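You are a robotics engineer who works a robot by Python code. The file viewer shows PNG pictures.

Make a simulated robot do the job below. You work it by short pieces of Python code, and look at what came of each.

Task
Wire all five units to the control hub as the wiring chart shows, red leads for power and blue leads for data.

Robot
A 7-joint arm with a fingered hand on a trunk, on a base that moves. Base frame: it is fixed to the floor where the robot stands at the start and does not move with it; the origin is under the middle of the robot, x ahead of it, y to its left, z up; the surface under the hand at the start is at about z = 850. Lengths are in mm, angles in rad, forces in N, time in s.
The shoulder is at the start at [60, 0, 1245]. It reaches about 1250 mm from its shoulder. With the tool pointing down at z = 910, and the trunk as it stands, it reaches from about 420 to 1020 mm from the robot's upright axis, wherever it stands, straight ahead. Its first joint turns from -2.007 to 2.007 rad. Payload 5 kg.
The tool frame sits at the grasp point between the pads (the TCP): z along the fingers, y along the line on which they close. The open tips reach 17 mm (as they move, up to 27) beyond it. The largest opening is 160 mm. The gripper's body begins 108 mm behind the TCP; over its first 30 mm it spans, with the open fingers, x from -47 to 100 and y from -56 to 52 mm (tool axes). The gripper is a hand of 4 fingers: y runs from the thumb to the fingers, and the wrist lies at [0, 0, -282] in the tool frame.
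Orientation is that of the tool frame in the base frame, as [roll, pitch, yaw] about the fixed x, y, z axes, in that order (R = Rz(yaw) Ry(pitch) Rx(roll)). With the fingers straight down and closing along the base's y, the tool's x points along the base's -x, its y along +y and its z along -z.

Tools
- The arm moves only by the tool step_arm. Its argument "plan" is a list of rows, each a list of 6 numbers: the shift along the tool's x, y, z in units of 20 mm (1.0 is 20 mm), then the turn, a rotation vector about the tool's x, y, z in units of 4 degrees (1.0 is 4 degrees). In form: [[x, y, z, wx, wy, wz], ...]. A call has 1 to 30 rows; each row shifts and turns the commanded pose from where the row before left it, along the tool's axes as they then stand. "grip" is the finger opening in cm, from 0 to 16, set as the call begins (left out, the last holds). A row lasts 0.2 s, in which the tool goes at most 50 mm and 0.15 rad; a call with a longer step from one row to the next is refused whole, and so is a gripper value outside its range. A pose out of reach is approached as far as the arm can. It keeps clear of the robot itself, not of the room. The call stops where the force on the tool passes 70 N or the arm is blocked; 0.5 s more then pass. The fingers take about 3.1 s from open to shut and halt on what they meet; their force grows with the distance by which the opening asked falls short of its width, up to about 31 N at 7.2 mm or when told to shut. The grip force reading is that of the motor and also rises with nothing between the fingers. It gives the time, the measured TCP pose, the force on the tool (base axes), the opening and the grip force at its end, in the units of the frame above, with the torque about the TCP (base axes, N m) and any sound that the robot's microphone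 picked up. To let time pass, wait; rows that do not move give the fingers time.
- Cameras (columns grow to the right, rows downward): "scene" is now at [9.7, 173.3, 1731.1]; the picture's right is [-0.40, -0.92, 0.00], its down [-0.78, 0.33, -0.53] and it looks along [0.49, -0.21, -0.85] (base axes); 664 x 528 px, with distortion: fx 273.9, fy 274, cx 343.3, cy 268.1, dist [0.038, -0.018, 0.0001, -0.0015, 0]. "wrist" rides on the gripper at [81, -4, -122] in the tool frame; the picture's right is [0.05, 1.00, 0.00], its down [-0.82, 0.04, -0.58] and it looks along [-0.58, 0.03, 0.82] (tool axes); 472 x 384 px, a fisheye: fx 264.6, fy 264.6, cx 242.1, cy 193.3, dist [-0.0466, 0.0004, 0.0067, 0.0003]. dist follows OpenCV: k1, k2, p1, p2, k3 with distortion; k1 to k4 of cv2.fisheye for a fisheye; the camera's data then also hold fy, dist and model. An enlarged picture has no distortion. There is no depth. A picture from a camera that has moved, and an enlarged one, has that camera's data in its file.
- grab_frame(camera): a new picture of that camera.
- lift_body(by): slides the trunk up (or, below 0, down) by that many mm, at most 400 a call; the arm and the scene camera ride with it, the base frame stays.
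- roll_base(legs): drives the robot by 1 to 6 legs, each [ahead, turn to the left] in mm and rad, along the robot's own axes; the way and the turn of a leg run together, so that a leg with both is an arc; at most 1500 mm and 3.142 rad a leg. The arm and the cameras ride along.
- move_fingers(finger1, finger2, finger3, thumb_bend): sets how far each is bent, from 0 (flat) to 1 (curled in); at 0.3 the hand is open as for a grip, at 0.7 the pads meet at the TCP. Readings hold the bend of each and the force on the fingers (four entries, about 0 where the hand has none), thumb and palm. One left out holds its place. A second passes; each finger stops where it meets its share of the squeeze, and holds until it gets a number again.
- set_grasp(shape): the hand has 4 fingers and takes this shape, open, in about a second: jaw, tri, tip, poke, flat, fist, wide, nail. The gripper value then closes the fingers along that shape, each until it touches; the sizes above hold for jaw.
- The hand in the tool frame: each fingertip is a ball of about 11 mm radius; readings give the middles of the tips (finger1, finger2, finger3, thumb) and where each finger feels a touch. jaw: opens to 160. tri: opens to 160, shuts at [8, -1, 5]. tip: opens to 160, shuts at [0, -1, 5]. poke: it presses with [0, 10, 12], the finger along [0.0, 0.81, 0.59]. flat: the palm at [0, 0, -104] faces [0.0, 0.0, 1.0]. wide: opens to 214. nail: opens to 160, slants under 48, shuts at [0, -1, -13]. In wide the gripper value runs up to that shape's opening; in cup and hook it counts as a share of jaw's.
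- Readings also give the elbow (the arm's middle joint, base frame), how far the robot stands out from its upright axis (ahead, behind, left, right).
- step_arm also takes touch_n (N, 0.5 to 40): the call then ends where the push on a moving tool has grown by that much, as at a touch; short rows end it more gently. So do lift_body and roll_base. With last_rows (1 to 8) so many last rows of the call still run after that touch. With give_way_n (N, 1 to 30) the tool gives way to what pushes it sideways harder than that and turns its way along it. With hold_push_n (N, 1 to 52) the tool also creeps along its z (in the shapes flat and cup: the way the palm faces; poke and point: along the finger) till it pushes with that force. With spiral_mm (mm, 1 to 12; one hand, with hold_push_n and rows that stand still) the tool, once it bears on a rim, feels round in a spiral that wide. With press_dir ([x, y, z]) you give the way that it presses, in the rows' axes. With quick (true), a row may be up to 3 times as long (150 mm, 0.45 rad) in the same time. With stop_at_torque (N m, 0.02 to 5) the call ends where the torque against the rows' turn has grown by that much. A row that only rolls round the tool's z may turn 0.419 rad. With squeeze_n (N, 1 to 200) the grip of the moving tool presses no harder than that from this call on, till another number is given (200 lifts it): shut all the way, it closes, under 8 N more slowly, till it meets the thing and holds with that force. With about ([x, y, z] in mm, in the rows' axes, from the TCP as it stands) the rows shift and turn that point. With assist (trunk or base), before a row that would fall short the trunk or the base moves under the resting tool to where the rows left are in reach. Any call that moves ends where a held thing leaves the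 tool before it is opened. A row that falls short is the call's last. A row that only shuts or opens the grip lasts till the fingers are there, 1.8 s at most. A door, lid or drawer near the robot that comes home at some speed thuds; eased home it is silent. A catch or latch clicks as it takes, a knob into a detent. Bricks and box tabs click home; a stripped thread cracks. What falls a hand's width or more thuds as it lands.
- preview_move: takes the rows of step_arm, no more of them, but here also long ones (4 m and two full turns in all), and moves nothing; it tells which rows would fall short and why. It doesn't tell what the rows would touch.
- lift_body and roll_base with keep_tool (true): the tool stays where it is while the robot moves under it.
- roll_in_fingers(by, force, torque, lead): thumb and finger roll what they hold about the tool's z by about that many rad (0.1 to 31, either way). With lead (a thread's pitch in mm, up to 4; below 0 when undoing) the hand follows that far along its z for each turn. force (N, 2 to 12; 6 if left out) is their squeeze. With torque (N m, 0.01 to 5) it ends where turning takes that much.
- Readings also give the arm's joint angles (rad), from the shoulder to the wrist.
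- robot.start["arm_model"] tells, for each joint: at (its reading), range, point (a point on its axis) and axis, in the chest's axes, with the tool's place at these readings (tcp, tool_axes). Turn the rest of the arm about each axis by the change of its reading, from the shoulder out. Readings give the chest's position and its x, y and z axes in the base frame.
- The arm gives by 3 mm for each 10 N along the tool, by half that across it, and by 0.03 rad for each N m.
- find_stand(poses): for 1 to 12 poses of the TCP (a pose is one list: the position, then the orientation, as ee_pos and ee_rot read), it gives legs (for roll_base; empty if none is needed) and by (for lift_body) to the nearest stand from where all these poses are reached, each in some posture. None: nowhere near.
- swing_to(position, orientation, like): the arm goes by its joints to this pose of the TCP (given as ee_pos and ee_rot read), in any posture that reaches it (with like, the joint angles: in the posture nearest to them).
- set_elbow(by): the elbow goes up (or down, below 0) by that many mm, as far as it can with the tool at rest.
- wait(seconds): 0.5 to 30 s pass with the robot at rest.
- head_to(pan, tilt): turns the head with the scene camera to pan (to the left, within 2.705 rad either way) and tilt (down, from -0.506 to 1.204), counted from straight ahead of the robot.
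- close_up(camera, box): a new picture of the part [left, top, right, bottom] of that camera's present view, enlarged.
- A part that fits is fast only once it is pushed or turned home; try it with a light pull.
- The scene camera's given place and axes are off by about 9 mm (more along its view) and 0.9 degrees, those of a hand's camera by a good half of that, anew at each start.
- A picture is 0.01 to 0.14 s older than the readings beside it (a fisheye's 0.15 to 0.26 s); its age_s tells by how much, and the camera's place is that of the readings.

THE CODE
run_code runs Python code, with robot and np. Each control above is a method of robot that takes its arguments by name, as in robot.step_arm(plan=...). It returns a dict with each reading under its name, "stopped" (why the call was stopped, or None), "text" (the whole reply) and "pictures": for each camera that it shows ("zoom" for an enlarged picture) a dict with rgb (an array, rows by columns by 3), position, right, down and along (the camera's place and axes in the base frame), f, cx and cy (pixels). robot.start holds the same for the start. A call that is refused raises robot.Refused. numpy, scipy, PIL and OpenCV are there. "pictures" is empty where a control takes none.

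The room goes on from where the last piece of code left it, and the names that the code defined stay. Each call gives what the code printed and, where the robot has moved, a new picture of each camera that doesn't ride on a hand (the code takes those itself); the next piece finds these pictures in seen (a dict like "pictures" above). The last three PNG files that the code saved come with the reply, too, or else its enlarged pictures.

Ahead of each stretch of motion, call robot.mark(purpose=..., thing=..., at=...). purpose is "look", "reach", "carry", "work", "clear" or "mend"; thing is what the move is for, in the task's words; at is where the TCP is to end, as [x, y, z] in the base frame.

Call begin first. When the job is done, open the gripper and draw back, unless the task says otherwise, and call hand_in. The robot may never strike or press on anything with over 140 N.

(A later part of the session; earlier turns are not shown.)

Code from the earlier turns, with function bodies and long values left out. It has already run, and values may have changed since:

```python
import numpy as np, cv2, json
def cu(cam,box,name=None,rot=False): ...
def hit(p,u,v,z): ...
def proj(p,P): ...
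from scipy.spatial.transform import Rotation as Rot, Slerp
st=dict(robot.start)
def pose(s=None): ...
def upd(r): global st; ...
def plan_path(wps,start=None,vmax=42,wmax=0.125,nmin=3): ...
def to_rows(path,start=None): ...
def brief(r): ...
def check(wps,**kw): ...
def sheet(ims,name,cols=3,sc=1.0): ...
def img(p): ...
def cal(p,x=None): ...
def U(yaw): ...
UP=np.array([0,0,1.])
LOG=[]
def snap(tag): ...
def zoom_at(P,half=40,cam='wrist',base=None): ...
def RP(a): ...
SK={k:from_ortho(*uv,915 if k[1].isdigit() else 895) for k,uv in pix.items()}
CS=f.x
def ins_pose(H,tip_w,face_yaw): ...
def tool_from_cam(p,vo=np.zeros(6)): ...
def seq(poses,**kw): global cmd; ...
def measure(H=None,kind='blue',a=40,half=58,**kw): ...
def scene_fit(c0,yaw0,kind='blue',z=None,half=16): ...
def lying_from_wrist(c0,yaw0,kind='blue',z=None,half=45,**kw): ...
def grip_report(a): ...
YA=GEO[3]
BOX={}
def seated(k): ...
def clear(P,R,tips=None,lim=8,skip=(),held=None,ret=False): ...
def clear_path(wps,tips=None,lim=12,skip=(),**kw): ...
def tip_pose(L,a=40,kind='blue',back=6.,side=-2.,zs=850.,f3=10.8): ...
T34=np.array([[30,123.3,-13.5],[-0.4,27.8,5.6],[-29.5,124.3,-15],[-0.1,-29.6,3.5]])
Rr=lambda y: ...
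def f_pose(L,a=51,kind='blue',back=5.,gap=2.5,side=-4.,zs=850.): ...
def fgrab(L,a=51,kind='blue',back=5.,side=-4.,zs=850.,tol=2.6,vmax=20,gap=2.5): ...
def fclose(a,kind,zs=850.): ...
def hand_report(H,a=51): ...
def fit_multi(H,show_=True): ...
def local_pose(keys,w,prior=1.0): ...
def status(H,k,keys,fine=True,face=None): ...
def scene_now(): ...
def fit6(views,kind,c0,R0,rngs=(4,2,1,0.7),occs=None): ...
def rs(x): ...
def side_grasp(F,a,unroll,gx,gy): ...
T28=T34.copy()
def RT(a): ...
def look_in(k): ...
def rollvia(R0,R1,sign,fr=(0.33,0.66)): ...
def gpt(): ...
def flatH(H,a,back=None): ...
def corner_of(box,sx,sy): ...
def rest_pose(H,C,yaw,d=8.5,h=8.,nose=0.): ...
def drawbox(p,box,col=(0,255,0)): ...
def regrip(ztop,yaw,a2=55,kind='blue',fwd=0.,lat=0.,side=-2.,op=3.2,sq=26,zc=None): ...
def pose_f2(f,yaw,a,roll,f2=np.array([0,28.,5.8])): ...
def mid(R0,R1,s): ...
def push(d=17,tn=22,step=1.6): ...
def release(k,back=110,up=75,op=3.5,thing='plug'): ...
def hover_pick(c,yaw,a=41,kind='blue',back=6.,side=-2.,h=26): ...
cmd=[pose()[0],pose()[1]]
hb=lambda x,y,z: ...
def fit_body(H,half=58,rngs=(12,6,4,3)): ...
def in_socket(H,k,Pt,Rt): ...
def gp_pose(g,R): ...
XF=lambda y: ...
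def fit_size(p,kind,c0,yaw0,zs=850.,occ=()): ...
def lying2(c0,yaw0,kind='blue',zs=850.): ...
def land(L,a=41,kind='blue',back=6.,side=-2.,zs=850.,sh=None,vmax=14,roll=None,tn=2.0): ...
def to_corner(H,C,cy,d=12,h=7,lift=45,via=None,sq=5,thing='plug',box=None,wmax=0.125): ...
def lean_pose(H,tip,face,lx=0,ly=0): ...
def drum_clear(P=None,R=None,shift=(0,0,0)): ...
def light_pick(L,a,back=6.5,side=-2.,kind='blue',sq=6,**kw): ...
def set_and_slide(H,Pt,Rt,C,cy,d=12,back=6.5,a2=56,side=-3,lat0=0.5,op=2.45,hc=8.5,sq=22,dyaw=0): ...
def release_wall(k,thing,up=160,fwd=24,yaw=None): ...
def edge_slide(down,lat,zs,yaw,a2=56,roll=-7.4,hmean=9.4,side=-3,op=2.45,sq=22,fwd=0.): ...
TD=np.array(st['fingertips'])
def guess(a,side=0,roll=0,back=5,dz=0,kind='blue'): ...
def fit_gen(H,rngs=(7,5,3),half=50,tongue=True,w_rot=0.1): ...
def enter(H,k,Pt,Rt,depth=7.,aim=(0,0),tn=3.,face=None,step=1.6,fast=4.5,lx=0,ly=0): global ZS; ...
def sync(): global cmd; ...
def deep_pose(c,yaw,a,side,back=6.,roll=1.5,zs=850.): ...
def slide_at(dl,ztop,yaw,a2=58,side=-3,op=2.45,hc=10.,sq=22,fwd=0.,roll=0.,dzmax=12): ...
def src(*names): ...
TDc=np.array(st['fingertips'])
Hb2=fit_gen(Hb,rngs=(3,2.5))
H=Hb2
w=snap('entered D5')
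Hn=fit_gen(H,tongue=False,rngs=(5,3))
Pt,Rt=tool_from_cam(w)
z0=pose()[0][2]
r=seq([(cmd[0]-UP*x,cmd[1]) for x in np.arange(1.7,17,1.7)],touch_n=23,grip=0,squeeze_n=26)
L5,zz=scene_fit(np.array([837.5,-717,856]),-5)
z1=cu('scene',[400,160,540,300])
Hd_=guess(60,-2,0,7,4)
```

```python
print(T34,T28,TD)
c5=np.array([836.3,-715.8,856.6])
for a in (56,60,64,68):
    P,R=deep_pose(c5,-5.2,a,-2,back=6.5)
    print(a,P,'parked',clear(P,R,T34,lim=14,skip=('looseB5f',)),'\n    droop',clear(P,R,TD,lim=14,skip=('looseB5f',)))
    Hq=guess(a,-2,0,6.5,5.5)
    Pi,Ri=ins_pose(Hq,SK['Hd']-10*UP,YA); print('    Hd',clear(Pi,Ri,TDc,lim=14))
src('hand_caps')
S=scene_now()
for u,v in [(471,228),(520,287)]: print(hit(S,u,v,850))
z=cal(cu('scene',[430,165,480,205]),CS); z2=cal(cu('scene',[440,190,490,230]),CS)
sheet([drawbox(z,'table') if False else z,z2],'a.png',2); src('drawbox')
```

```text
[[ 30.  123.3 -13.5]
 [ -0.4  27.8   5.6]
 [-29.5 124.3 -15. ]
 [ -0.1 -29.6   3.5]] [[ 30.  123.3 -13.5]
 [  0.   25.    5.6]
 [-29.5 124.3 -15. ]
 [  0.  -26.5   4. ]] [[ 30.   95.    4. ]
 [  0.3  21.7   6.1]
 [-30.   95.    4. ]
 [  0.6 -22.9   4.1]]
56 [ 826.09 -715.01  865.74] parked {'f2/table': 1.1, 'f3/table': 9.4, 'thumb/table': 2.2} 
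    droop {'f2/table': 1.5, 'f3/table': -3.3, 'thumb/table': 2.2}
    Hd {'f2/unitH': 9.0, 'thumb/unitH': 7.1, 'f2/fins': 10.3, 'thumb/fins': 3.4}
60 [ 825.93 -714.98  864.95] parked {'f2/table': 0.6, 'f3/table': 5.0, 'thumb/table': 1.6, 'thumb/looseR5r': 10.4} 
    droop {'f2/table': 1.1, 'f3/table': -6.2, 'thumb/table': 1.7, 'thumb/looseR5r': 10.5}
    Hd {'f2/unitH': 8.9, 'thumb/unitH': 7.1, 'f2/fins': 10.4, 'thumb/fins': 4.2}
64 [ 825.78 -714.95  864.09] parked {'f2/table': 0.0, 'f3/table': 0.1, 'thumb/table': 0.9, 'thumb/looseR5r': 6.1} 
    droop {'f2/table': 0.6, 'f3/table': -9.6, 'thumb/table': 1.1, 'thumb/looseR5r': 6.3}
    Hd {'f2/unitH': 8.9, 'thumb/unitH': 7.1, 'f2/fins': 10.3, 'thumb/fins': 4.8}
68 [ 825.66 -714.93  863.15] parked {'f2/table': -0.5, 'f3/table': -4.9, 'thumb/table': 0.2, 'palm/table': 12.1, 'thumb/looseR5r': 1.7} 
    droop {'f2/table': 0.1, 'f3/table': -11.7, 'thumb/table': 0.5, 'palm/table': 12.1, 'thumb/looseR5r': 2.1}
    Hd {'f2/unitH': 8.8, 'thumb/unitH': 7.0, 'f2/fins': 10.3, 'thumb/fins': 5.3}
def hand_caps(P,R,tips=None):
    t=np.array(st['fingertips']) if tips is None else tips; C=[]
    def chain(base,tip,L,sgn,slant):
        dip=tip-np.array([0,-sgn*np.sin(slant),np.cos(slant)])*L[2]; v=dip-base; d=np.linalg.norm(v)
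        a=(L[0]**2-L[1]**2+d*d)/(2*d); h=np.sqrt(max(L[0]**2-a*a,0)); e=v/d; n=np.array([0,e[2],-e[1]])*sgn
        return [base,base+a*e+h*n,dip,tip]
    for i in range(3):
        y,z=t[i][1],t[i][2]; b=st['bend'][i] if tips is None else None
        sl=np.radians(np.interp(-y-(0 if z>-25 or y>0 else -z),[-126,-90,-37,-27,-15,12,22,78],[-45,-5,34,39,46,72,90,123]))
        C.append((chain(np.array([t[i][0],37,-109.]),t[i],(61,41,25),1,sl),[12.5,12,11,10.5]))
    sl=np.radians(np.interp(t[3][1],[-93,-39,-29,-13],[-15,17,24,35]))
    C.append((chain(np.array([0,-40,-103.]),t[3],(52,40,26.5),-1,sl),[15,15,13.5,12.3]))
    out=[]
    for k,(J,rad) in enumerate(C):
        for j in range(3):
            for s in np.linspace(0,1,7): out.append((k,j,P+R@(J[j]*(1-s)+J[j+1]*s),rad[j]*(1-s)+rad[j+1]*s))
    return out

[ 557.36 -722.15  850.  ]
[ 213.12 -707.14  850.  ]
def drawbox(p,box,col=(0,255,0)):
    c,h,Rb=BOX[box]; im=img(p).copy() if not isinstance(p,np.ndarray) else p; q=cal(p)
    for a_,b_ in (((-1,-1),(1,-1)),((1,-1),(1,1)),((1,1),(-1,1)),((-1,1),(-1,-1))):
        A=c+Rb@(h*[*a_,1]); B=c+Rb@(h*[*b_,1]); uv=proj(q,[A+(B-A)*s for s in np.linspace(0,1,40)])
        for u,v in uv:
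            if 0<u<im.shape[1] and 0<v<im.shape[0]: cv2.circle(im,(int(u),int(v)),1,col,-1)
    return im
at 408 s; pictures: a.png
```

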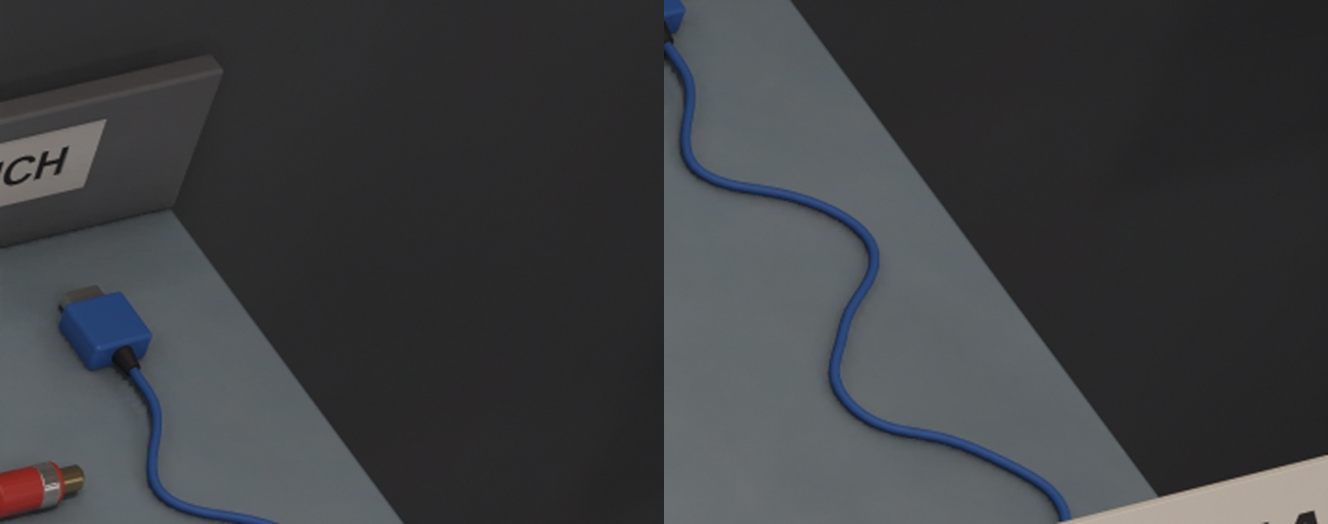

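```python
E=[hit(z,176,212,850),hit(z,402,523,850),hit(z2,128,0,850),hit(z2,493,496,850)]
print(E); c,h,Rb=BOX['table']; print([((e-c)@Rb)[:2] for e in E], (c5-c)@Rb)
z3=cal(cu('scene',[480,260,530,300]),CS); sheet([z3],'a.png',1)
```

```text
[array([ 888.72, -788.43,  850.  ]), array([ 703.39, -766.5 ,  850.  ]), array([ 818.51, -780.4 ,  850.  ]), array([ 545.15, -749.64,  850.  ])]
[array([ 340.71, -643.15]), array([ 154.09, -641.36]), array([ 270.04, -642.75]), array([  -5.04, -641.68])] [ 280.75 -576.61   56.6 ]
at 408 s; pictures: a.png
```

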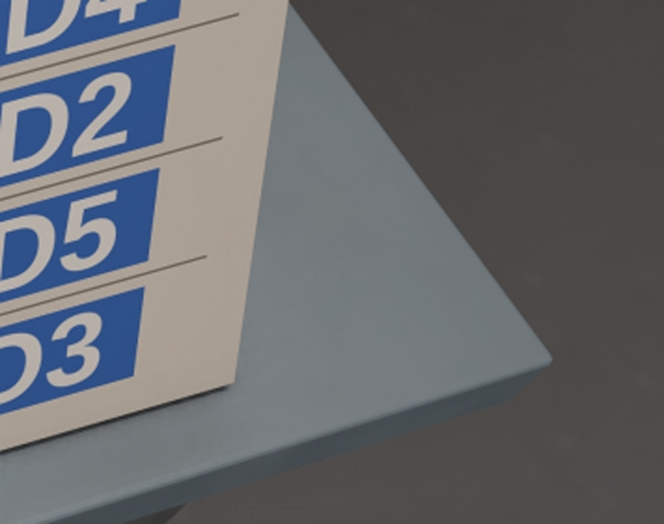

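```python
c,h,Rb=BOX['table']; BOX['table']=(c+Rb@[0,6.2,0],h-[0,6.2,0],Rb)
for u,v in [(20,160),(210,250),(170,370),(300,440),(401,520)]:
    p=hit(z2,u,v,852); print(p,((p-c)@Rb)[:2])
tg=np.array([360,-680,856.]); cand=[]
for i,l in enumerate(LOG):
    q=cal(l['w']); uv=proj(q,tg)[0]; d=(tg-q['position'])
    if d@q['along']>0 and 10<uv[0]<462 and 10<uv[1]<374: cand.append((i,l['tag'],uv.round(),round(np.linalg.norm(d))))
print(cand[-25:])
ims=[]
for i,_,uv,_ in cand[-12:]:
    im=np.asarray(LOG[i]['w']['rgb']).astype(np.uint8).copy(); cv2.circle(im,(int(uv[0]),int(uv[1])),20,(0,255,0),1); ims.append(im)
sheet(ims,'a.png',4,0.8)
```

```text
[ 759.31 -687.26  852.  ] [ 201.13 -556.55]
[ 688.77 -726.53  852.  ] [ 135.24 -603.2 ]
[ 643.91 -676.13  852.  ] [  85.21 -557.95]
[ 595.36 -699.7   852.  ] [  39.48 -586.62]
[ 548.61 -710.    852.  ] [  -5.89 -601.91]
[(37, 'lying', array([108., 318.]), 994), (45, 'x', array([ 45., 326.]), 909), (48, 'ins D1', array([154., 159.]), 943), (49, 'x', array([138., 161.]), 937), (50, 'D1 pushed', array([138., 162.]), 934), (51, 'after D1', array([148., 135.]), 1050), (52, 'after D1', array([154., 144.]), 1169), (87, 'ins D4', array([445., 202.]), 736), (88, 'x', array([444., 206.]), 735), (89, 'x', array([444., 206.]), 735), (90, 'x', array([445., 210.]), 734), (91, 'after D4', array([413., 231.]), 796), (116, 'after D2', array([456., 219.]), 883), (123, 'ins Ld', array([454., 166.]), 561), (127, 'after Ld', array([450., 168.]), 605), (133, 'ins D5', array([436., 213.]), 689), (134, 'entered D5', array([434., 222.]), 685), (135, 'x', array([435., 223.]), 683)]
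at 408 s; pictures: a.png
```

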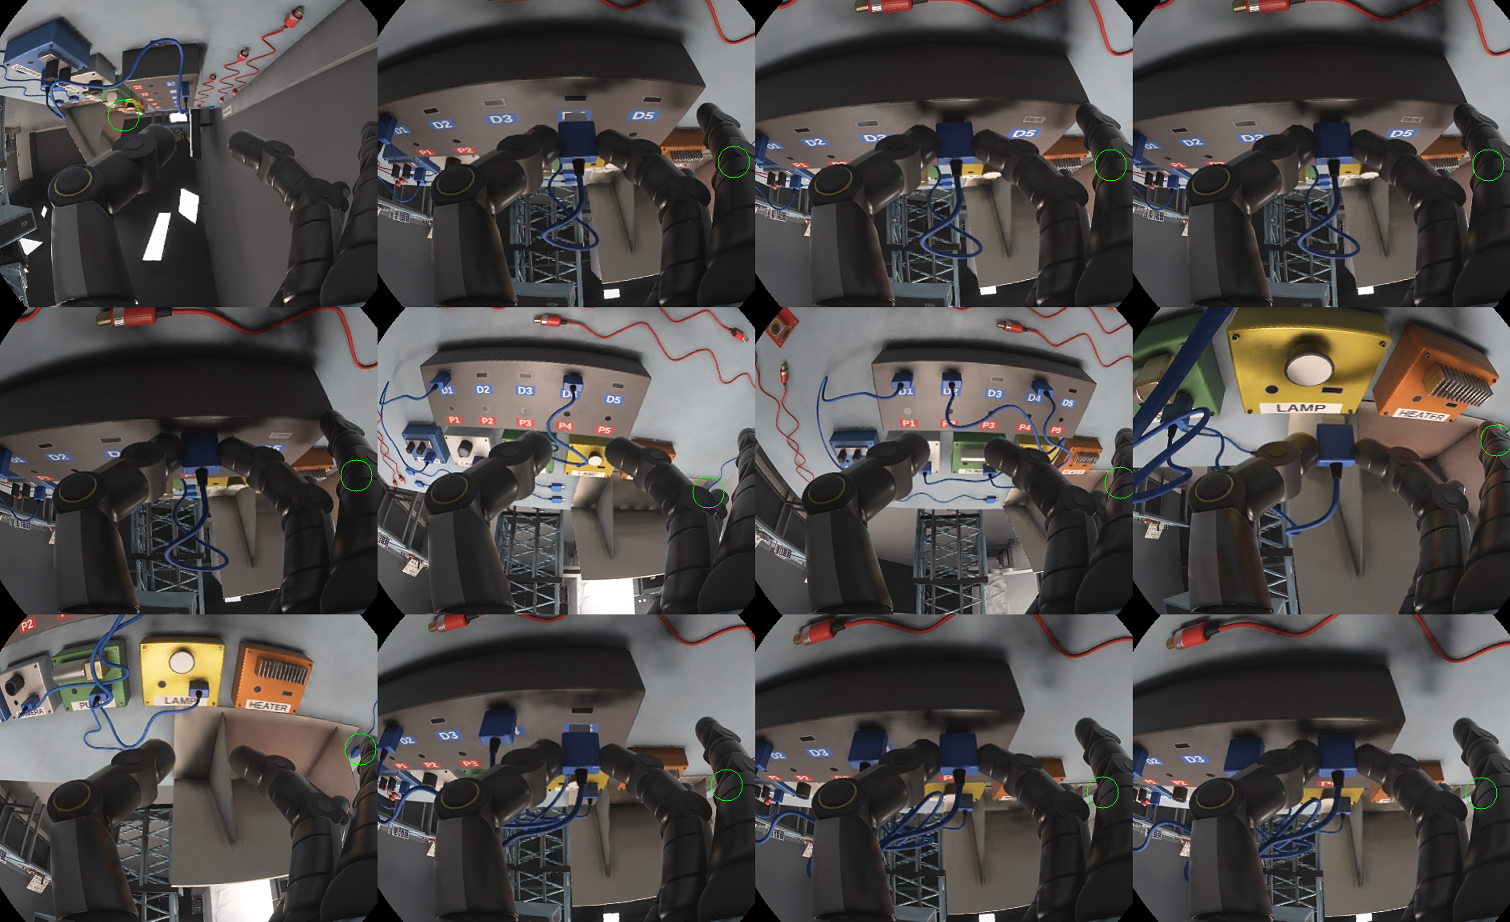

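```python
l=LOG[127]; q=cal(l['w']); im=np.asarray(l['w']['rgb']).astype(np.uint8)
crop=cv2.resize(im[90:210,392:472],None,fx=7,fy=7,interpolation=cv2.INTER_CUBIC)
l2=LOG[91]; im2=np.asarray(l2['w']['rgb']).astype(np.uint8)
crop2=cv2.resize(im2[150:270,380:460],None,fx=7,fy=7,interpolation=cv2.INTER_CUBIC)
sheet([np.clip(crop*1.5,0,255),np.clip(crop2*1.5,0,255)],'a.png',2)
for cN in ([348,-663],[380,-667],[420,-670]):
  for a in (30,36,42):
    P,R=tip_pose(dict(c=np.r_[cN,856.6],yaw=174,off=np.zeros(3)),a); print(cN,a,clear(P,R,T34,lim=25,skip=('table',)))
```

```text
[348, -663] 30 {'f2/chartfoot': -0.2, 'f3/chartfoot': 0.6, 'f1/strut': -23.6, 'f3/strut': -22.8}
[348, -663] 36 {'f2/chartfoot': -0.5, 'f3/chartfoot': -3.8, 'f1/strut': -23.6, 'f3/strut': -22.7}
[348, -663] 42 {'f2/chartfoot': 0.2, 'f3/chartfoot': -4.8, 'f1/strut': -22.8, 'f3/strut': -22.2}
[380, -667] 30 {'f2/chartfoot': 0.1, 'f3/chartfoot': 0.6, 'f1/strut': -23.0, 'f3/strut': 4.8}
[380, -667] 36 {'f2/chartfoot': -0.1, 'f3/chartfoot': -3.8, 'f1/strut': -23.1, 'f3/strut': 4.8}
[380, -667] 42 {'f2/chartfoot': 0.5, 'f3/chartfoot': -4.8, 'f1/strut': -22.3, 'f3/strut': 4.5}
[420, -670] 30 {'f2/chartfoot': -0.7, 'f3/chartfoot': 21.8, 'f1/strut': -7.4}
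[420, -670] 36 {'f2/chartfoot': -0.9, 'f3/chartfoot': 20.6, 'f1/strut': -4.1}
[420, -670] 42 {'f2/chartfoot': -0.2, 'f3/chartfoot': 20.1, 'f1/strut': -0.7}
at 408 s; pictures: a.png
```

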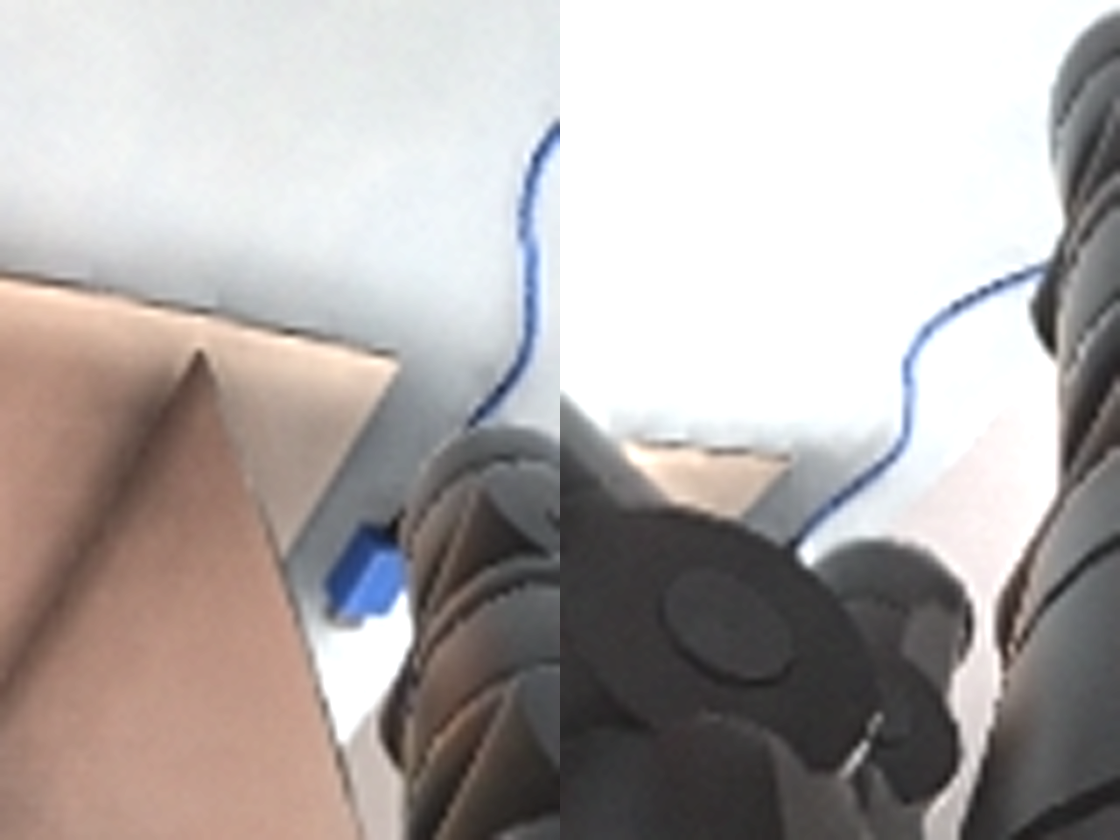

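```python
print(hit(q,444.6,171.7,856))
sync(); P0=cmd[0].copy(); R0=cmd[1]; u=U(YA)
Pg,Rg=deep_pose(c5,-5.2,60,-2,back=6.5); Ph=Pg+24*UP-Rg[:,2]*4
print('parked',clear(Pg,Rg,T34,lim=14,skip=('looseB5f',)),'\n    droop',clear(Pg,Rg,TD,lim=14,skip=('looseB5f',)))
wps=[(P0+UP*34+7*u,mid(R0,Rg,0.05)),(P0+[22,-50,85],mid(R0,Rg,0.3)),(Ph+[-12,70,75],mid(R0,Rg,0.92)),(Ph,Rg)]
print(check(wps,vmax=42),clear_path(wps,T34,lim=20,vmax=42),len(plan_path(wps,vmax=42)))
```

```text
[ 349.97 -667.69  856.  ]
parked {'f2/table': 0.6, 'f3/table': 10.7, 'thumb/table': 1.6, 'thumb/looseR5r': 10.4} 
    droop {'f2/table': 1.1, 'f3/table': 1.4, 'thumb/table': 1.7, 'thumb/looseR5r': 10.5}
every row is in reach {'thumb/plugD4': (8.3, '1/17'), 'f2/plugD5': (4.4, '1/17'), 'thumb/plugD5': (4.4, '1/17'), 'f2/looseB5f': (16.4, '17/17'), 'thumb/looseB5f': (19.0, '17/17')} 17
at 408 s; pictures: scene
```

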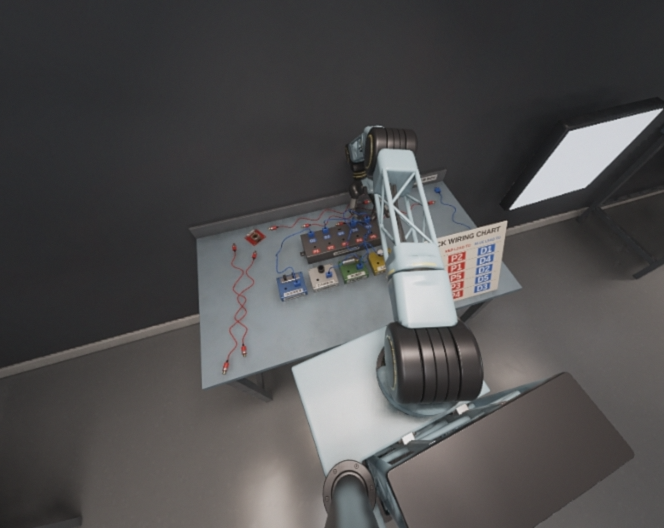

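```python
Pg,Rg=deep_pose(c5,-5.2,59,-2,back=6.5); Ph=Pg+24*UP-Rg[:,2]*4
wps=[(P0+UP*34+9*u,mid(R0,Rg,0.04)),(P0+[36,-12,82],mid(R0,Rg,0.2)),(P0+[56,-130,100],mid(R0,Rg,0.5)),(Ph+[-10,60,70],mid(R0,Rg,0.93)),(Ph,Rg)]
print(check(wps,vmax=42),clear_path(wps,T34,lim=20,vmax=42))
robot.mark(purpose='clear',thing="lamp's blue data lead, seated in D5",at=[float(v) for v in wps[1][0]])
path=[(P0+UP*1.2,R0),(P0+UP*1.6,R0),(P0+UP*2,R0)]+plan_path(wps,start=(P0+UP*2,R0),vmax=42)
r=seq(path[:8],grip=3.5)
robot.mark(purpose='reach',thing="heater's blue data lead, far plug",at=[float(v) for v in Pg])
r=seq(path[8:]+[path[-1]]*2)
L=lying_from_wrist(c5,-5.2); sheet([L['w'],L['im']],'a.png',2)
```

```text
every row is in reach {'thumb/plugD4': (9.1, '1/17'), 'f2/plugD5': (4.4, '1/17'), 'thumb/plugD5': (4.7, '1/17'), 'f2/looseB5f': (16.5, '17/17'), 'thumb/looseB5f': (19.2, '17/17')}
t 410.3 stop None pos [799.8, -311.0, 1012.2] F [0.2, -0.5, -0.2] T [-0.01, 0.01, 0.02] q [0.504, 1.07, 0.19, 1.323, -0.271, 0.784, 1.494]
   bend [0.04, 0.61, 0.01, 0.61] ff [0.0, 0.0, 0.0, 0.1, 0.0, 0.1] tips [0.0, 29.5, 5.7] [-0.3, -30.4, 3.6] err [-1.23  0.96 -9.93] [-0.13 -0.3   0.26]
   >> joints allow a turn about the tool's z of: [2.269, -4.887]
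t 414.3 stop stopped in row 14: the arm was blocked (forearm on something outside); the commanded pose is now the measured one pos [831.4, -720.4, 913.6] F [-0.13, -1.33, 1.02] T [0.06, 0.01, 0.06] q [1.22, 1.808, 1.115, 0.66, -0.101, 0.398, 0.122]
   bend [0.02, 0.61, 0.01, 0.61] ff [0.0, 0.0, 0.1, 0.1, 0.1, 0.0] tips [0.5, 27.9, 5.7] [-0.3, -30.4, 3.6] err [0. 0. 0.] [-0.31  0.35  0.16]
   >> joints allow a turn about the tool's z of: [3.316, -1.571]
   >> the forearm leant on something, up to 74 N
   >> hardest press of base, trunk or arm so far: 74 N
   >> stops so far: 1
   >> stopped in row 14: the arm was blocked (forearm on something outside); the commanded pose is now the measured one
blue [ 836.32 -717.08  856.6 ] -5.7 rms 0.25 127 cam-cmd [-1.37 -0.99 -0.72] read-cmd [0. 0. 0.]
at 414 s; hardest press of base, trunk or arm so far: 74 N; pictures: scene, a.png
```

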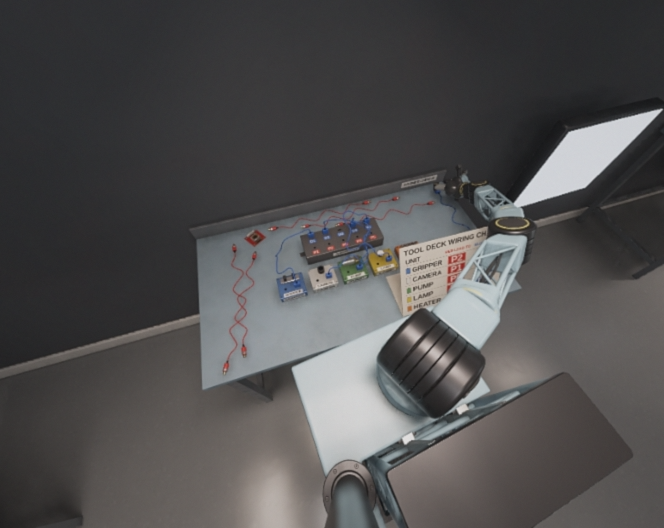

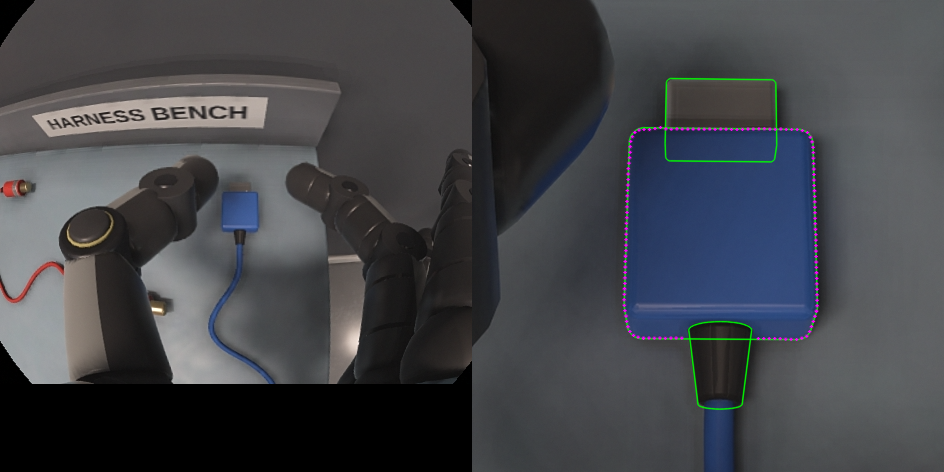

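```python
print(st['text'])
P,R=pose(); print('wrist',P+R@[0,0,-282],'elbow',st['elbow'])
S=scene_now(); z=cal(cu('scene',[385,200,545,326]),CS); z2=cal(cu('scene',[455,195,535,258]),CS)
c,h,Rb=BOX['chart']; im=img(z).copy()
for sy in (-1,1):
    for sz in (-1,1):
        p=c+Rb@(h*[-1,sy,sz]); uv=proj(z,p)[0]; print(p,uv); cv2.circle(im,(int(uv[0]),int(uv[1])),4,(0,255,0),1)
sheet([im,z2],'a.png',2)
print(robot.start['arm_model'])
```

```text
time_s: 414.3
ee_pos: [831.4, -720.4, 913.6]
ee_rot: [-3.103, -1.024, -0.156]
force: [-0.6, 0.0, 0.0]
mean force: [-0.13, -1.33, 1.02]
ft_torque: [0.06, 0.01, 0.06]
opening: 35.4
grasp_force: 0.0
shape: tip
bend: [0.02, 0.61, 0.01, 0.61]
finger forces: [0.0, 0.0, 0.1, 0.1, 0.1, 0.0]
fingertips: [[29.7, 122.7, -13.2], [0.5, 27.9, 5.7], [-29.9, 124.3, -13.9], [-0.3, -30.4, 3.6]]
joint angles: [1.22, 1.808, 1.115, 0.66, -0.101, 0.398, 0.122]
elbow: [260.6, -434.7, 1257.8]
joints allow a turn about the tool's z of: [3.316, -1.571]
the forearm leant on something, up to 74 N
trunk travel left (down, up): [-748.0, 242.0]
robot x, y, heading: [3.0, 0.3, -0.002]
stands out: [861.0, 310.0, 350.0, 859.0]
chest position: [1.1, 0.4, 1392.3]
chest axes: [[1.0, -0.0005, 0.0], [0.0005, 1.0, 0.0006], [0.0, -0.0006, 1.0]]
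head pan, tilt: [-0.407, 1.011]
hardest press of base, trunk or arm so far: 74 N
stops so far: 1
stopped in row 14: the arm was blocked (forearm on something outside); the commanded pose is now the measured one
wrist [ 591.93 -693.75 1060.12] elbow [260.6, -434.7, 1257.8]
[ 240.51 -612.08  854.41] [465.85 372.41]
[ 388.51 -627.08 1124.41] [508.7   86.32]
[ 285.86 -194.54  854.41] [ 82.47 492.54]
[ 433.86 -209.54 1124.41] [ 64.63 207.32]
{'at': [0.20438, 0.281, 0.18082, 1.91323, -0.06091, 0.9526, -1.56608], 'range': [[-1.95477, 1.95477], [-0.31416, 2.70526], [-2.56563, 2.56563], [0.03491, 2.56563], [-2.86234, 2.86234], [-2.00713, 2.00713], [-3.00197, 3.00197]], 'point': [[59.9, -0.1, -99.9], [59.9, -0.1, 0.1], [100.6, -8.5, 144.0], [237.0, -28.9, 467.9], [382.2, -30.8, 417.6], [637.5, -29.5, 236.0], [637.6, -29.5, 166.0]], 'axis': [[0.0001, 0.0001, -1.0], [0.203, 0.9792, 0.0001], [0.2715, -0.0563, 0.9608], [0.0305, 0.9983, 0.0499], [0.8149, 0.004, -0.5795], [-0.0047, 1.0, 0.0003], [0.0, 0.0003, -1.0]], 'slides': [False, False, False, False, False, False, False], 'tcp': [637.6, -29.5, -45.7], 'tool_axes': [[-1.0, 0.0, 0.0], [0.0, 1.0, 0.0003], [0.0, 0.0003, -1.0]]}
at 414 s; hardest press of base, trunk or arm so far: 74 N; pictures: a.png
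```

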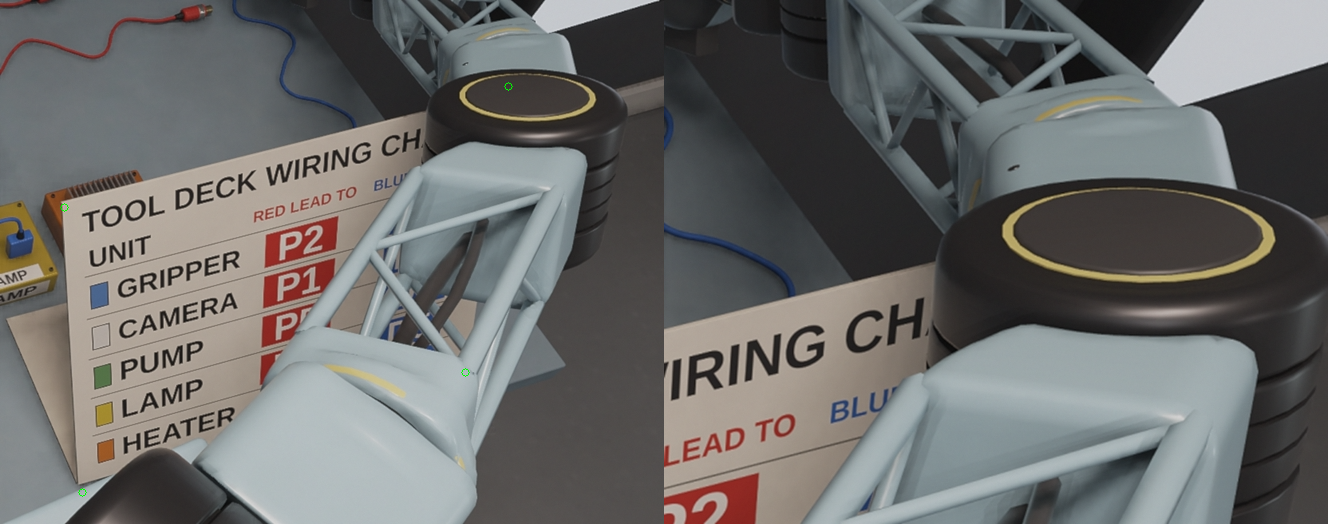

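```python
AM=robot.start['arm_model']; A_q=np.array(AM['at']); A_p=np.array(AM['point']); A_a=np.array(AM['axis']); A_a/=np.linalg.norm(A_a,axis=1)[:,None]
def fk(q,chest=None,axes=None):
    chest=np.array(st['chest position']) if chest is None else np.array(chest,float); Rc=np.array(st['chest axes']).T if axes is None else axes
    R=Rc.copy(); t=chest.copy(); pts=[]; ax=[]; T=[]
    for i in range(7):
        p=R@A_p[i]+t; a=R@A_a[i]; pts.append(p); ax.append(a)
        Q=Rot.from_rotvec(a*(q[i]-A_q[i])).as_matrix(); R=Q@R; t=Q@(t-p)+p; T.append((R,t))
    return np.array(pts),np.array(ax),R@np.array(AM['tcp'])+t,R@np.array(AM['tool_axes']).T
def ik_family(P,R,q0,chest=None,axes=None,n=40,dq=0.06):
    lo,hi=np.array(AM['range']).T
    def res(q):
        _,_,p,Rq=fk(q,chest,axes); return np.r_[(p-P)/300,Rot.from_matrix(Rq@R.T).as_rotvec()]
    def J(q):
        pts,ax,p,_=fk(q,chest,axes); return np.vstack([np.cross(ax,p-pts).T/300,ax.T])
    def solve(q):
        for _ in range(60):
            e=res(q)
            if np.abs(e).max()<1e-4: break
            j=J(q); d=j.T@np.linalg.solve(j@j.T+1e-4*np.eye(6),e); q=q-d*min(1,0.3/np.abs(d).max())
        return q,np.abs(res(q)).max()<1e-3
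    q,ok=solve(np.array(q0,float)); out=[q] if ok else []
    if not ok: return out
    for sg in (1,-1):
        qq=q.copy(); prev=None; part=[]
        for i in range(n):
            nv=np.linalg.svd(J(qq))[2][-1]
            nv=nv*sg*np.sign(nv[0] if prev is None else sg*(nv@prev)); prev=nv
            qq,ok=solve(qq+nv*dq)
            if not ok or (qq<lo).any() or (qq>hi).any(): break
            part.append(qq.copy())
        out=out+part if sg==1 else part[::-1]+out
    return out
def link_dist(q,chest=None,axes=None,boxes=('chart',)):
    pts,ax,p,R=fk(q,chest,axes); out={}
    f0=pts[4]-ax[4]*150; segs={'upper':(pts[2],pts[2]+ax[2]*330),'elbow':(pts[3]-ax[3]*55,pts[3]+ax[3]*55),'fore':(f0,pts[5]),'wdrum':(pts[5]-ax[5]*50,pts[5]+ax[5]*50)}
    for b in boxes:
        c,h,Rb=BOX[b]
        for k,(a_,b_) in segs.items():
            X=a_+(b_-a_)*np.linspace(0,1,40)[:,None]; d=np.linalg.norm(np.maximum(np.abs((X-c)@Rb)-h,0),axis=1); out[k+'/'+b]=round(float(d.min()))
    return out
q0=np.array(st['joint angles']); pts,ax,p,R=fk(q0); print(pts[3],st['elbow'],p,st['ee_pos']); print('now',link_dist(q0))
for tag,(P_,R_) in (('hover',pose()),('grasp',(Pg,Rg))):
    fam=ik_family(P_,R_,q0,n=60); print(tag,len(fam))
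    for q in fam[::5]: print('  ',q.round(2),fk(q)[0][3].round(),link_dist(q))
```

```text
[ 262.44 -437.83 1256.25] [260.6, -434.7, 1257.8] [ 832.22 -720.07  911.06] [831.4, -720.4, 913.6]
now {'upper/chart': 243, 'elbow/chart': 192, 'fore/chart': 44, 'wdrum/chart': 210}
hover 102
   [ 0.63  1.77 -1.    0.67  2.44  0.99 -0.26] [ 431. -315. 1271.] {'upper/chart': 175, 'elbow/chart': 103, 'fore/chart': 128, 'wdrum/chart': 205}
   [ 0.68  1.71 -0.78  0.67  2.27  0.93 -0.33] [ 424. -330. 1292.] {'upper/chart': 201, 'elbow/chart': 131, 'fore/chart': 134, 'wdrum/chart': 205}
   [ 0.73  1.67 -0.57  0.67  2.08  0.87 -0.38] [ 412. -347. 1308.] {'upper/chart': 222, 'elbow/chart': 156, 'fore/chart': 134, 'wdrum/chart': 204}
   [ 0.8   1.63 -0.36  0.67  1.9   0.79 -0.43] [ 396. -365. 1320.] {'upper/chart': 239, 'elbow/chart': 177, 'fore/chart': 131, 'wdrum/chart': 204}
   [ 0.87  1.62 -0.16  0.67  1.71  0.72 -0.45] [ 378. -382. 1327.] {'upper/chart': 250, 'elbow/chart': 194, 'fore/chart': 125, 'wdrum/chart': 204}
   [ 0.93  1.61  0.05  0.67  1.51  0.65 -0.46] [ 358. -398. 1328.] {'upper/chart': 257, 'elbow/chart': 207, 'fore/chart': 117, 'wdrum/chart': 204}
   [ 1.    1.62  0.24  0.67  1.3   0.58 -0.44] [ 339. -411. 1325.] {'upper/chart': 260, 'elbow/chart': 213, 'fore/chart': 108, 'wdrum/chart': 204}
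   [ 1.05  1.64  0.42  0.67  1.08  0.52 -0.39] [ 320. -422. 1318.] {'upper/chart': 260, 'elbow/chart': 213, 'fore/chart': 97, 'wdrum/chart': 204}
   [ 1.1   1.67  0.58  0.67  0.85  0.47 -0.32] [ 304. -430. 1308.] {'upper/chart': 258, 'elbow/chart': 210, 'fore/chart': 86, 'wdrum/chart': 205}
   [ 1.14  1.7   0.73  0.67  0.62  0.43 -0.23] [ 290. -435. 1296.] {'upper/chart': 256, 'elbow/chart': 206, 'fore/chart': 76, 'wdrum/chart': 205}
   [ 1.18  1.73  0.86  0.67  0.38  0.41 -0.12] [ 278. -438. 1284.] {'upper/chart': 253, 'elbow/chart': 202, 'fore/chart': 65, 'wdrum/chart': 206}
   [1.2  1.77 0.99 0.67 0.14 0.4  0.  ] [ 268. -439. 1271.] {'upper/chart': 249, 'elbow/chart': 198, 'fore/chart': 55, 'wdrum/chart': 207}
   [ 1.23  1.8   1.12  0.67 -0.1   0.39  0.12] [ 260. -439. 1258.] {'upper/chart': 245, 'elbow/chart': 194, 'fore/chart': 45, 'wdrum/chart': 208}
   [ 1.24  1.85  1.24  0.67 -0.34  0.4   0.24] [ 253. -438. 1243.] {'upper/chart': 242, 'elbow/chart': 188, 'fore/chart': 34, 'wdrum/chart': 210}
   [ 1.26  1.89  1.38  0.67 -0.58  0.43  0.35] [ 247. -435. 1228.] {'upper/chart': 237, 'elbow/chart': 181, 'fore/chart': 22, 'wdrum/chart': 211}
   [ 1.26  1.94  1.53  0.67 -0.81  0.46  0.45] [ 243. -429. 1210.] {'upper/chart': 232, 'elbow/chart': 171, 'fore/chart': 10, 'wdrum/chart': 212}
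   [ 1.26  1.99  1.69  0.67 -1.04  0.51  0.52] [ 242. -422. 1192.] {'upper/chart': 223, 'elbow/chart': 159, 'fore/chart': 0, 'wdrum/chart': 212}
   [ 1.25  2.05  1.87  0.67 -1.26  0.57  0.57] [ 243. -412. 1173.] {'upper/chart': 211, 'elbow/chart': 144, 'fore/chart': 0, 'wdrum/chart': 213}
   [ 1.22  2.11  2.07  0.67 -1.46  0.63  0.6 ] [ 248. -399. 1155.] {'upper/chart': 195, 'elbow/chart': 127, 'fore/chart': 0, 'wdrum/chart': 213}
   [ 1.18  2.16  2.28  0.67 -1.65  0.7   0.6 ] [ 257. -385. 1138.] {'upper/chart': 177, 'elbow/chart': 110, 'fore/chart': 0, 'wdrum/chart': 213}
   [ 1.12  2.2   2.5   0.67 -1.83  0.77  0.58] [ 269. -369. 1125.] {'upper/chart': 157, 'elbow/chart': 93, 'fore/chart': 0, 'wdrum/chart': 213}
grasp 99
   [ 0.67  1.85 -1.01  0.56  2.49  0.94 -0.27] [ 409. -323. 1231.] {'upper/chart': 135, 'elbow/chart': 63, 'fore/chart': 89, 'wdrum/chart': 222}
   [ 0.71  1.8  -0.8   0.56  2.3   0.9  -0.33] [ 404. -335. 1247.] {'upper/chart': 157, 'elbow/chart': 85, 'fore/chart': 95, 'wdrum/chart': 222}
   [ 0.76  1.77 -0.58  0.56  2.12  0.84 -0.38] [ 395. -349. 1260.] {'upper/chart': 176, 'elbow/chart': 107, 'fore/chart': 97, 'wdrum/chart': 222}
   [ 0.81  1.74 -0.37  0.56  1.92  0.78 -0.42] [ 383. -363. 1270.] {'upper/chart': 191, 'elbow/chart': 126, 'fore/chart': 94, 'wdrum/chart': 222}
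   [ 0.87  1.72 -0.17  0.56  1.73  0.72 -0.44] [ 369. -377. 1275.] {'upper/chart': 202, 'elbow/chart': 142, 'fore/chart': 89, 'wdrum/chart': 222}
   [ 0.93  1.72  0.04  0.56  1.52  0.66 -0.45] [ 354. -390. 1276.] {'upper/chart': 210, 'elbow/chart': 155, 'fore/chart': 81, 'wdrum/chart': 222}
   [ 0.99  1.72  0.23  0.56  1.31  0.6  -0.43] [ 338. -400. 1274.] {'upper/chart': 214, 'elbow/chart': 165, 'fore/chart': 71, 'wdrum/chart': 222}
   [ 1.04  1.74  0.41  0.56  1.09  0.55 -0.39] [ 323. -408. 1268.] {'upper/chart': 216, 'elbow/chart': 168, 'fore/chart': 60, 'wdrum/chart': 222}
   [ 1.08  1.76  0.58  0.56  0.86  0.5  -0.33] [ 310. -414. 1260.] {'upper/chart': 217, 'elbow/chart': 170, 'fore/chart': 49, 'wdrum/chart': 222}
   [ 1.12  1.79  0.74  0.56  0.62  0.47 -0.26] [ 298. -418. 1251.] {'upper/chart': 217, 'elbow/chart': 170, 'fore/chart': 38, 'wdrum/chart': 222}
   [ 1.15  1.82  0.89  0.56  0.38  0.45 -0.16] [ 287. -420. 1241.] {'upper/chart': 216, 'elbow/chart': 169, 'fore/chart': 27, 'wdrum/chart': 223}
   [ 1.17  1.86  1.03  0.56  0.14  0.44 -0.06] [ 279. -420. 1229.] {'upper/chart': 215, 'elbow/chart': 168, 'fore/chart': 16, 'wdrum/chart': 224}
   [ 1.19  1.89  1.18  0.56 -0.1   0.43  0.04] [ 272. -419. 1218.] {'upper/chart': 214, 'elbow/chart': 166, 'fore/chart': 5, 'wdrum/chart': 224}
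   [ 1.2   1.93  1.32  0.56 -0.34  0.44  0.14] [ 266. -417. 1205.] {'upper/chart': 212, 'elbow/chart': 160, 'fore/chart': 0, 'wdrum/chart': 225}
   [ 1.21  1.97  1.47  0.56 -0.57  0.46  0.24] [ 262. -413. 1192.] {'upper/chart': 209, 'elbow/chart': 152, 'fore/chart': 0, 'wdrum/chart': 226}
   [ 1.21  2.02  1.63  0.56 -0.81  0.49  0.32] [ 259. -407. 1178.] {'upper/chart': 203, 'elbow/chart': 142, 'fore/chart': 0, 'wdrum/chart': 226}
   [ 1.21  2.07  1.81  0.56 -1.03  0.54  0.38] [ 259. -399. 1164.] {'upper/chart': 195, 'elbow/chart': 131, 'fore/chart': 0, 'wdrum/chart': 226}
   [ 1.19  2.11  2.    0.56 -1.25  0.58  0.42] [ 261. -390. 1150.] {'upper/chart': 184, 'elbow/chart': 118, 'fore/chart': 0, 'wdrum/chart': 226}
   [ 1.16  2.16  2.2   0.56 -1.45  0.64  0.44] [ 266. -379. 1137.] {'upper/chart': 171, 'elbow/chart': 104, 'fore/chart': 0, 'wdrum/chart': 226}
   [ 1.11  2.2   2.42  0.56 -1.64  0.7   0.44] [ 274. -367. 1126.] {'upper/chart': 155, 'elbow/chart': 90, 'fore/chart': 0, 'wdrum/chart': 226}
at 414 s; hardest press of base, trunk or arm so far: 74 N; pictures: none, as the robot has not moved
```

```python
def predict(path,q0=None,chest=None,w=None,k0=0.0,qn=None):
    q=np.array(st['joint angles'] if q0 is None else q0,float); w=np.ones(7) if w is None else np.array(w,float); out=[]
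    _,_,p0,R0=fk(q,chest)
    for P,R in path:
        for s in np.linspace(0,1,5)[1:]:
            Pt_=p0+(P-p0)*s; Rt_=mid(R0,R,s)
            for it in range(3):
                pts,ax,p,Rq=fk(q,chest); e=np.r_[(Pt_-p)/300,Rot.from_matrix(Rt_@Rq.T).as_rotvec()]
                j=np.vstack([np.cross(ax,p-pts).T/300,ax.T]); jw=j/w; Ji=jw.T@np.linalg.inv(jw@j.T+1e-4*np.eye(6)); d=Ji@e
                if k0 and it==0: d=d+(np.eye(7)-Ji@j)@(k0*(qn-q))
                q=q+d*min(1,0.3/np.abs(d).max())
        p0,R0=P,R; out.append(q.copy())
    return out
qs=[0.504,1.07,0.19,1.323,-0.271,0.784,1.494]
print('real',st['joint angles'])
print(predict(path[8:-2],qs)[-1].round(2))
for k0 in (0.005,0.02,0.05): print(k0,predict(path[8:-2],qs,k0=k0,qn=A_q)[-1].round(2))
print('real [0.504, 1.07, 0.19, 1.323, -0.271, 0.784, 1.494]',predict(path[:8],[0.363, 1.381, 0.141, 0.901, -0.26, 1.381, 1.531])[-1].round(2))
print(robot.preview_move(plan=to_rows(plan_path([(Pg,Rg)])))['text'])
```

```text
real [1.22, 1.808, 1.115, 0.66, -0.101, 0.398, 0.122]
[ 1.33  1.74  1.13  0.96 -0.53  0.26  0.55]
0.005 [ 1.31  1.7   1.04  0.96 -0.28  0.24  0.38]
0.02 [ 1.26  1.62  0.86  0.96  0.31  0.24 -0.04]
0.05 [ 1.17  1.54  0.61  0.96  0.93  0.32 -0.43]
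real [0.504, 1.07, 0.19, 1.323, -0.271, 0.784, 1.494] [ 0.5   1.06  0.19  1.32 -0.26  0.81  1.49]
every row is in reach
fingertips at the last pose, as now bent (base frame): [[815.0, -839.0, 894.0], [827.0, -744.0, 860.0], [783.0, -835.0, 843.0], [833.0, -686.0, 863.0]]
at 414 s; hardest press of base, trunk or arm so far: 74 N; pictures: scene
```

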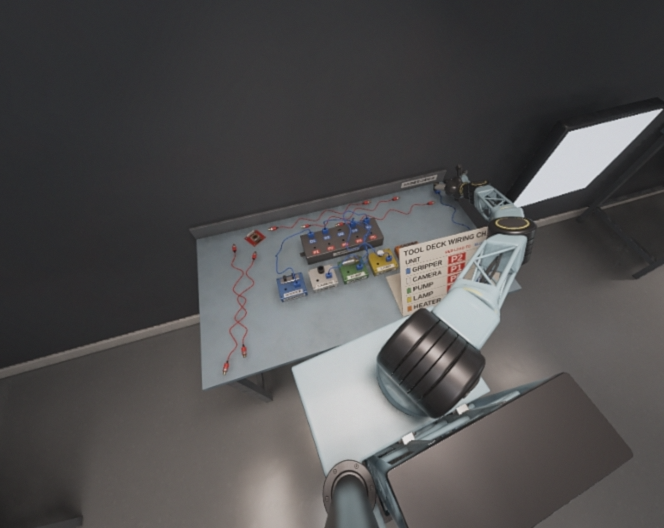

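```python
def armcheck(wps,q0=None,boxes=('chart','wall'),path=None,**kw):
    path=plan_path(wps,**kw) if path is None else path; qs_=predict(path,q0); out={}
    for i,q in enumerate(qs_):
        for k,d in link_dist(q,boxes=boxes).items():
            if d<130 and (k not in out or d<out[k][0]): out[k]=(d,'%d/%d'%(i+1,len(path)))
    print('arm axis distances',out,'end q',qs_[-1].round(2),'elbow',fk(qs_[-1])[0][3].round()); return qs_
robot.mark(purpose='mend',thing='forearm, away from the wiring chart',at=[float(v) for v in pose()[0]])
r=upd(robot.set_elbow(by=72)); brief(r); print(r['elbow'],link_dist(np.array(r['joint angles']))); sync()
_=armcheck([(Pg,Rg)])
L=lying_from_wrist(L['c'],L['yaw']); sheet([L['w'],L['im']],'a.png',2)
```

```text
t 417.3 stop None pos [833.0, -720.7, 912.6] F [-0.1, 0.7, -0.3] T [-0.01, -0.01, 0.03] q [0.963, 1.621, 0.147, 0.66, 1.396, 0.613, -0.44]
   bend [0.02, 0.61, 0.01, 0.61] ff [0.0, 0.0, 0.1, 0.0, 0.0, 0.0] tips [0.5, 27.9, 5.7] [-0.3, -30.4, 3.6] err [ 1.6 -0.3 -1. ] [-0.25  0.34  0.26]
   >> hardest press of base, trunk or arm so far: 74 N
   >> stops so far: 1
[347.6, -403.8, 1319.8] {'upper/chart': 256, 'elbow/chart': 208, 'fore/chart': 112, 'wdrum/chart': 205}
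arm axis distances {'fore/chart': (74, '3/3')} end q [ 0.96  1.73  0.14  0.55  1.39  0.63 -0.43] elbow [ 344. -394. 1273.]
blue [ 834.21 -718.65  856.6 ] -5.7 rms 0.26 127 cam-cmd [-2.28 -0.14  0.76] read-cmd [0. 0. 0.]
at 417 s; hardest press of base, trunk or arm so far: 74 N; pictures: scene, a.png
```

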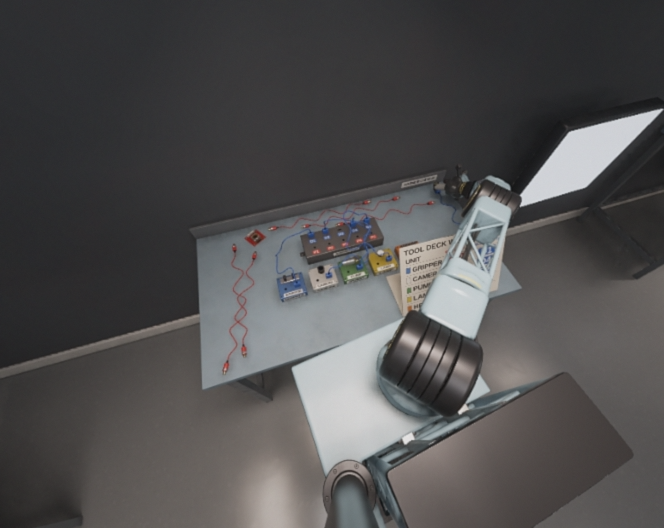

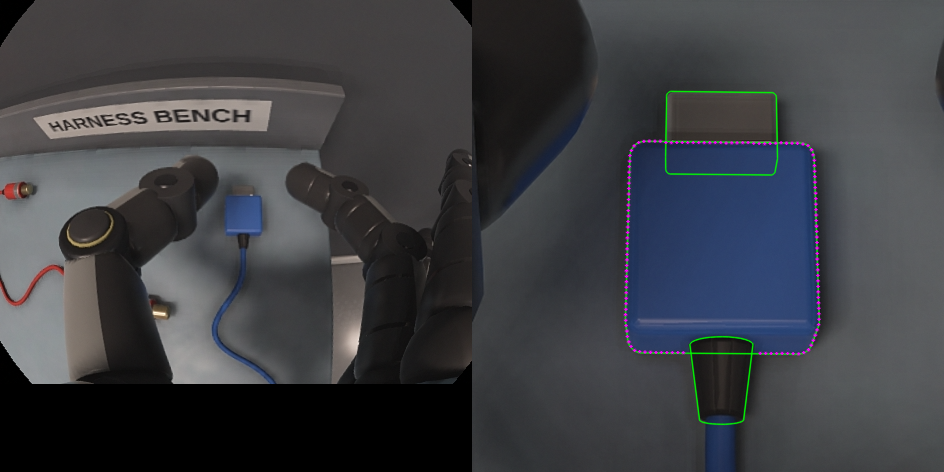

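```python
BOX.pop('looseB5f',None)
robot.mark(purpose='reach',thing="heater's blue data lead, far plug",at=[float(v) for v in Pg])
dz=land(L,59,back=6.5,side=-2,roll=1.5,vmax=18)
print(st['elbow'],link_dist(np.array(st['joint angles'])))
w=snap('landed'); Hq=measure(guess(59,-2,0,6.5,6)); sheet([w,Hq['im']],'a.png',2)
```

```text
clearance {}
t 418.5 stop None pos [825.7, -718.0, 869.0] F [0.2, -0.8, 1.1] T [0.03, -0.03, 0.01] q [0.956, 1.705, 0.129, 0.583, 1.438, 0.616, -0.463]
   bend [0.02, 0.61, 0.01, 0.61] ff [0.1, 0.1, 0.0, 0.0, 0.0, 0.1] tips [0.5, 27.9, 5.7] [-0.3, -30.4, 3.6] err [-0.45 -0.25  0.34] [-0.31  0.12 -0.12]
   >> joints allow a turn about the tool's z of: [3.316, -2.618]
   >> hardest press of base, trunk or arm so far: 74 N
   >> stops so far: 1
t 420.1 stop None pos [824.8, -718.5, 866.8] F [1.1, 0.2, 1.0] T [0.03, -0.02, -0.02] q [0.956, 1.714, 0.127, 0.567, 1.433, 0.618, -0.452]
   bend [0.02, 0.61, 0.01, 0.62] ff [0.1, 0.1, 0.1, 0.1, 1.2, 0.1] tips [0.5, 27.9, 5.7] [-0.3, -30.4, 3.6] err [0. 0. 0.] [-0.34  0.13 -0.23]
   >> touch: [-, -, -, [-7.9, -33.3, 19.2]]
   >> joints allow a turn about the tool's z of: [3.316, -2.618]
   >> a touch in row 4; it went on from row 7
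   >> hardest press of base, trunk or arm so far: 74 N
   >> stops so far: 1
height over plan 1.6 [46.6  13.73 -4.11 15.29]
[345.1, -394.8, 1277.5] {'upper/chart': 214, 'elbow/chart': 163, 'fore/chart': 77, 'wdrum/chart': 221}
in hand: c [-2.62 -1.9  14.88] tip [ 9.17 -2.66 34.61] pitch a 59.1 side -1.9 roll -1.6 rms 0.32 [128, 13, 13]
   grip in plug frame [-7.42 -1.41  7.55]
at 420 s; hardest press of base, trunk or arm so far: 74 N; pictures: scene, a.png
```

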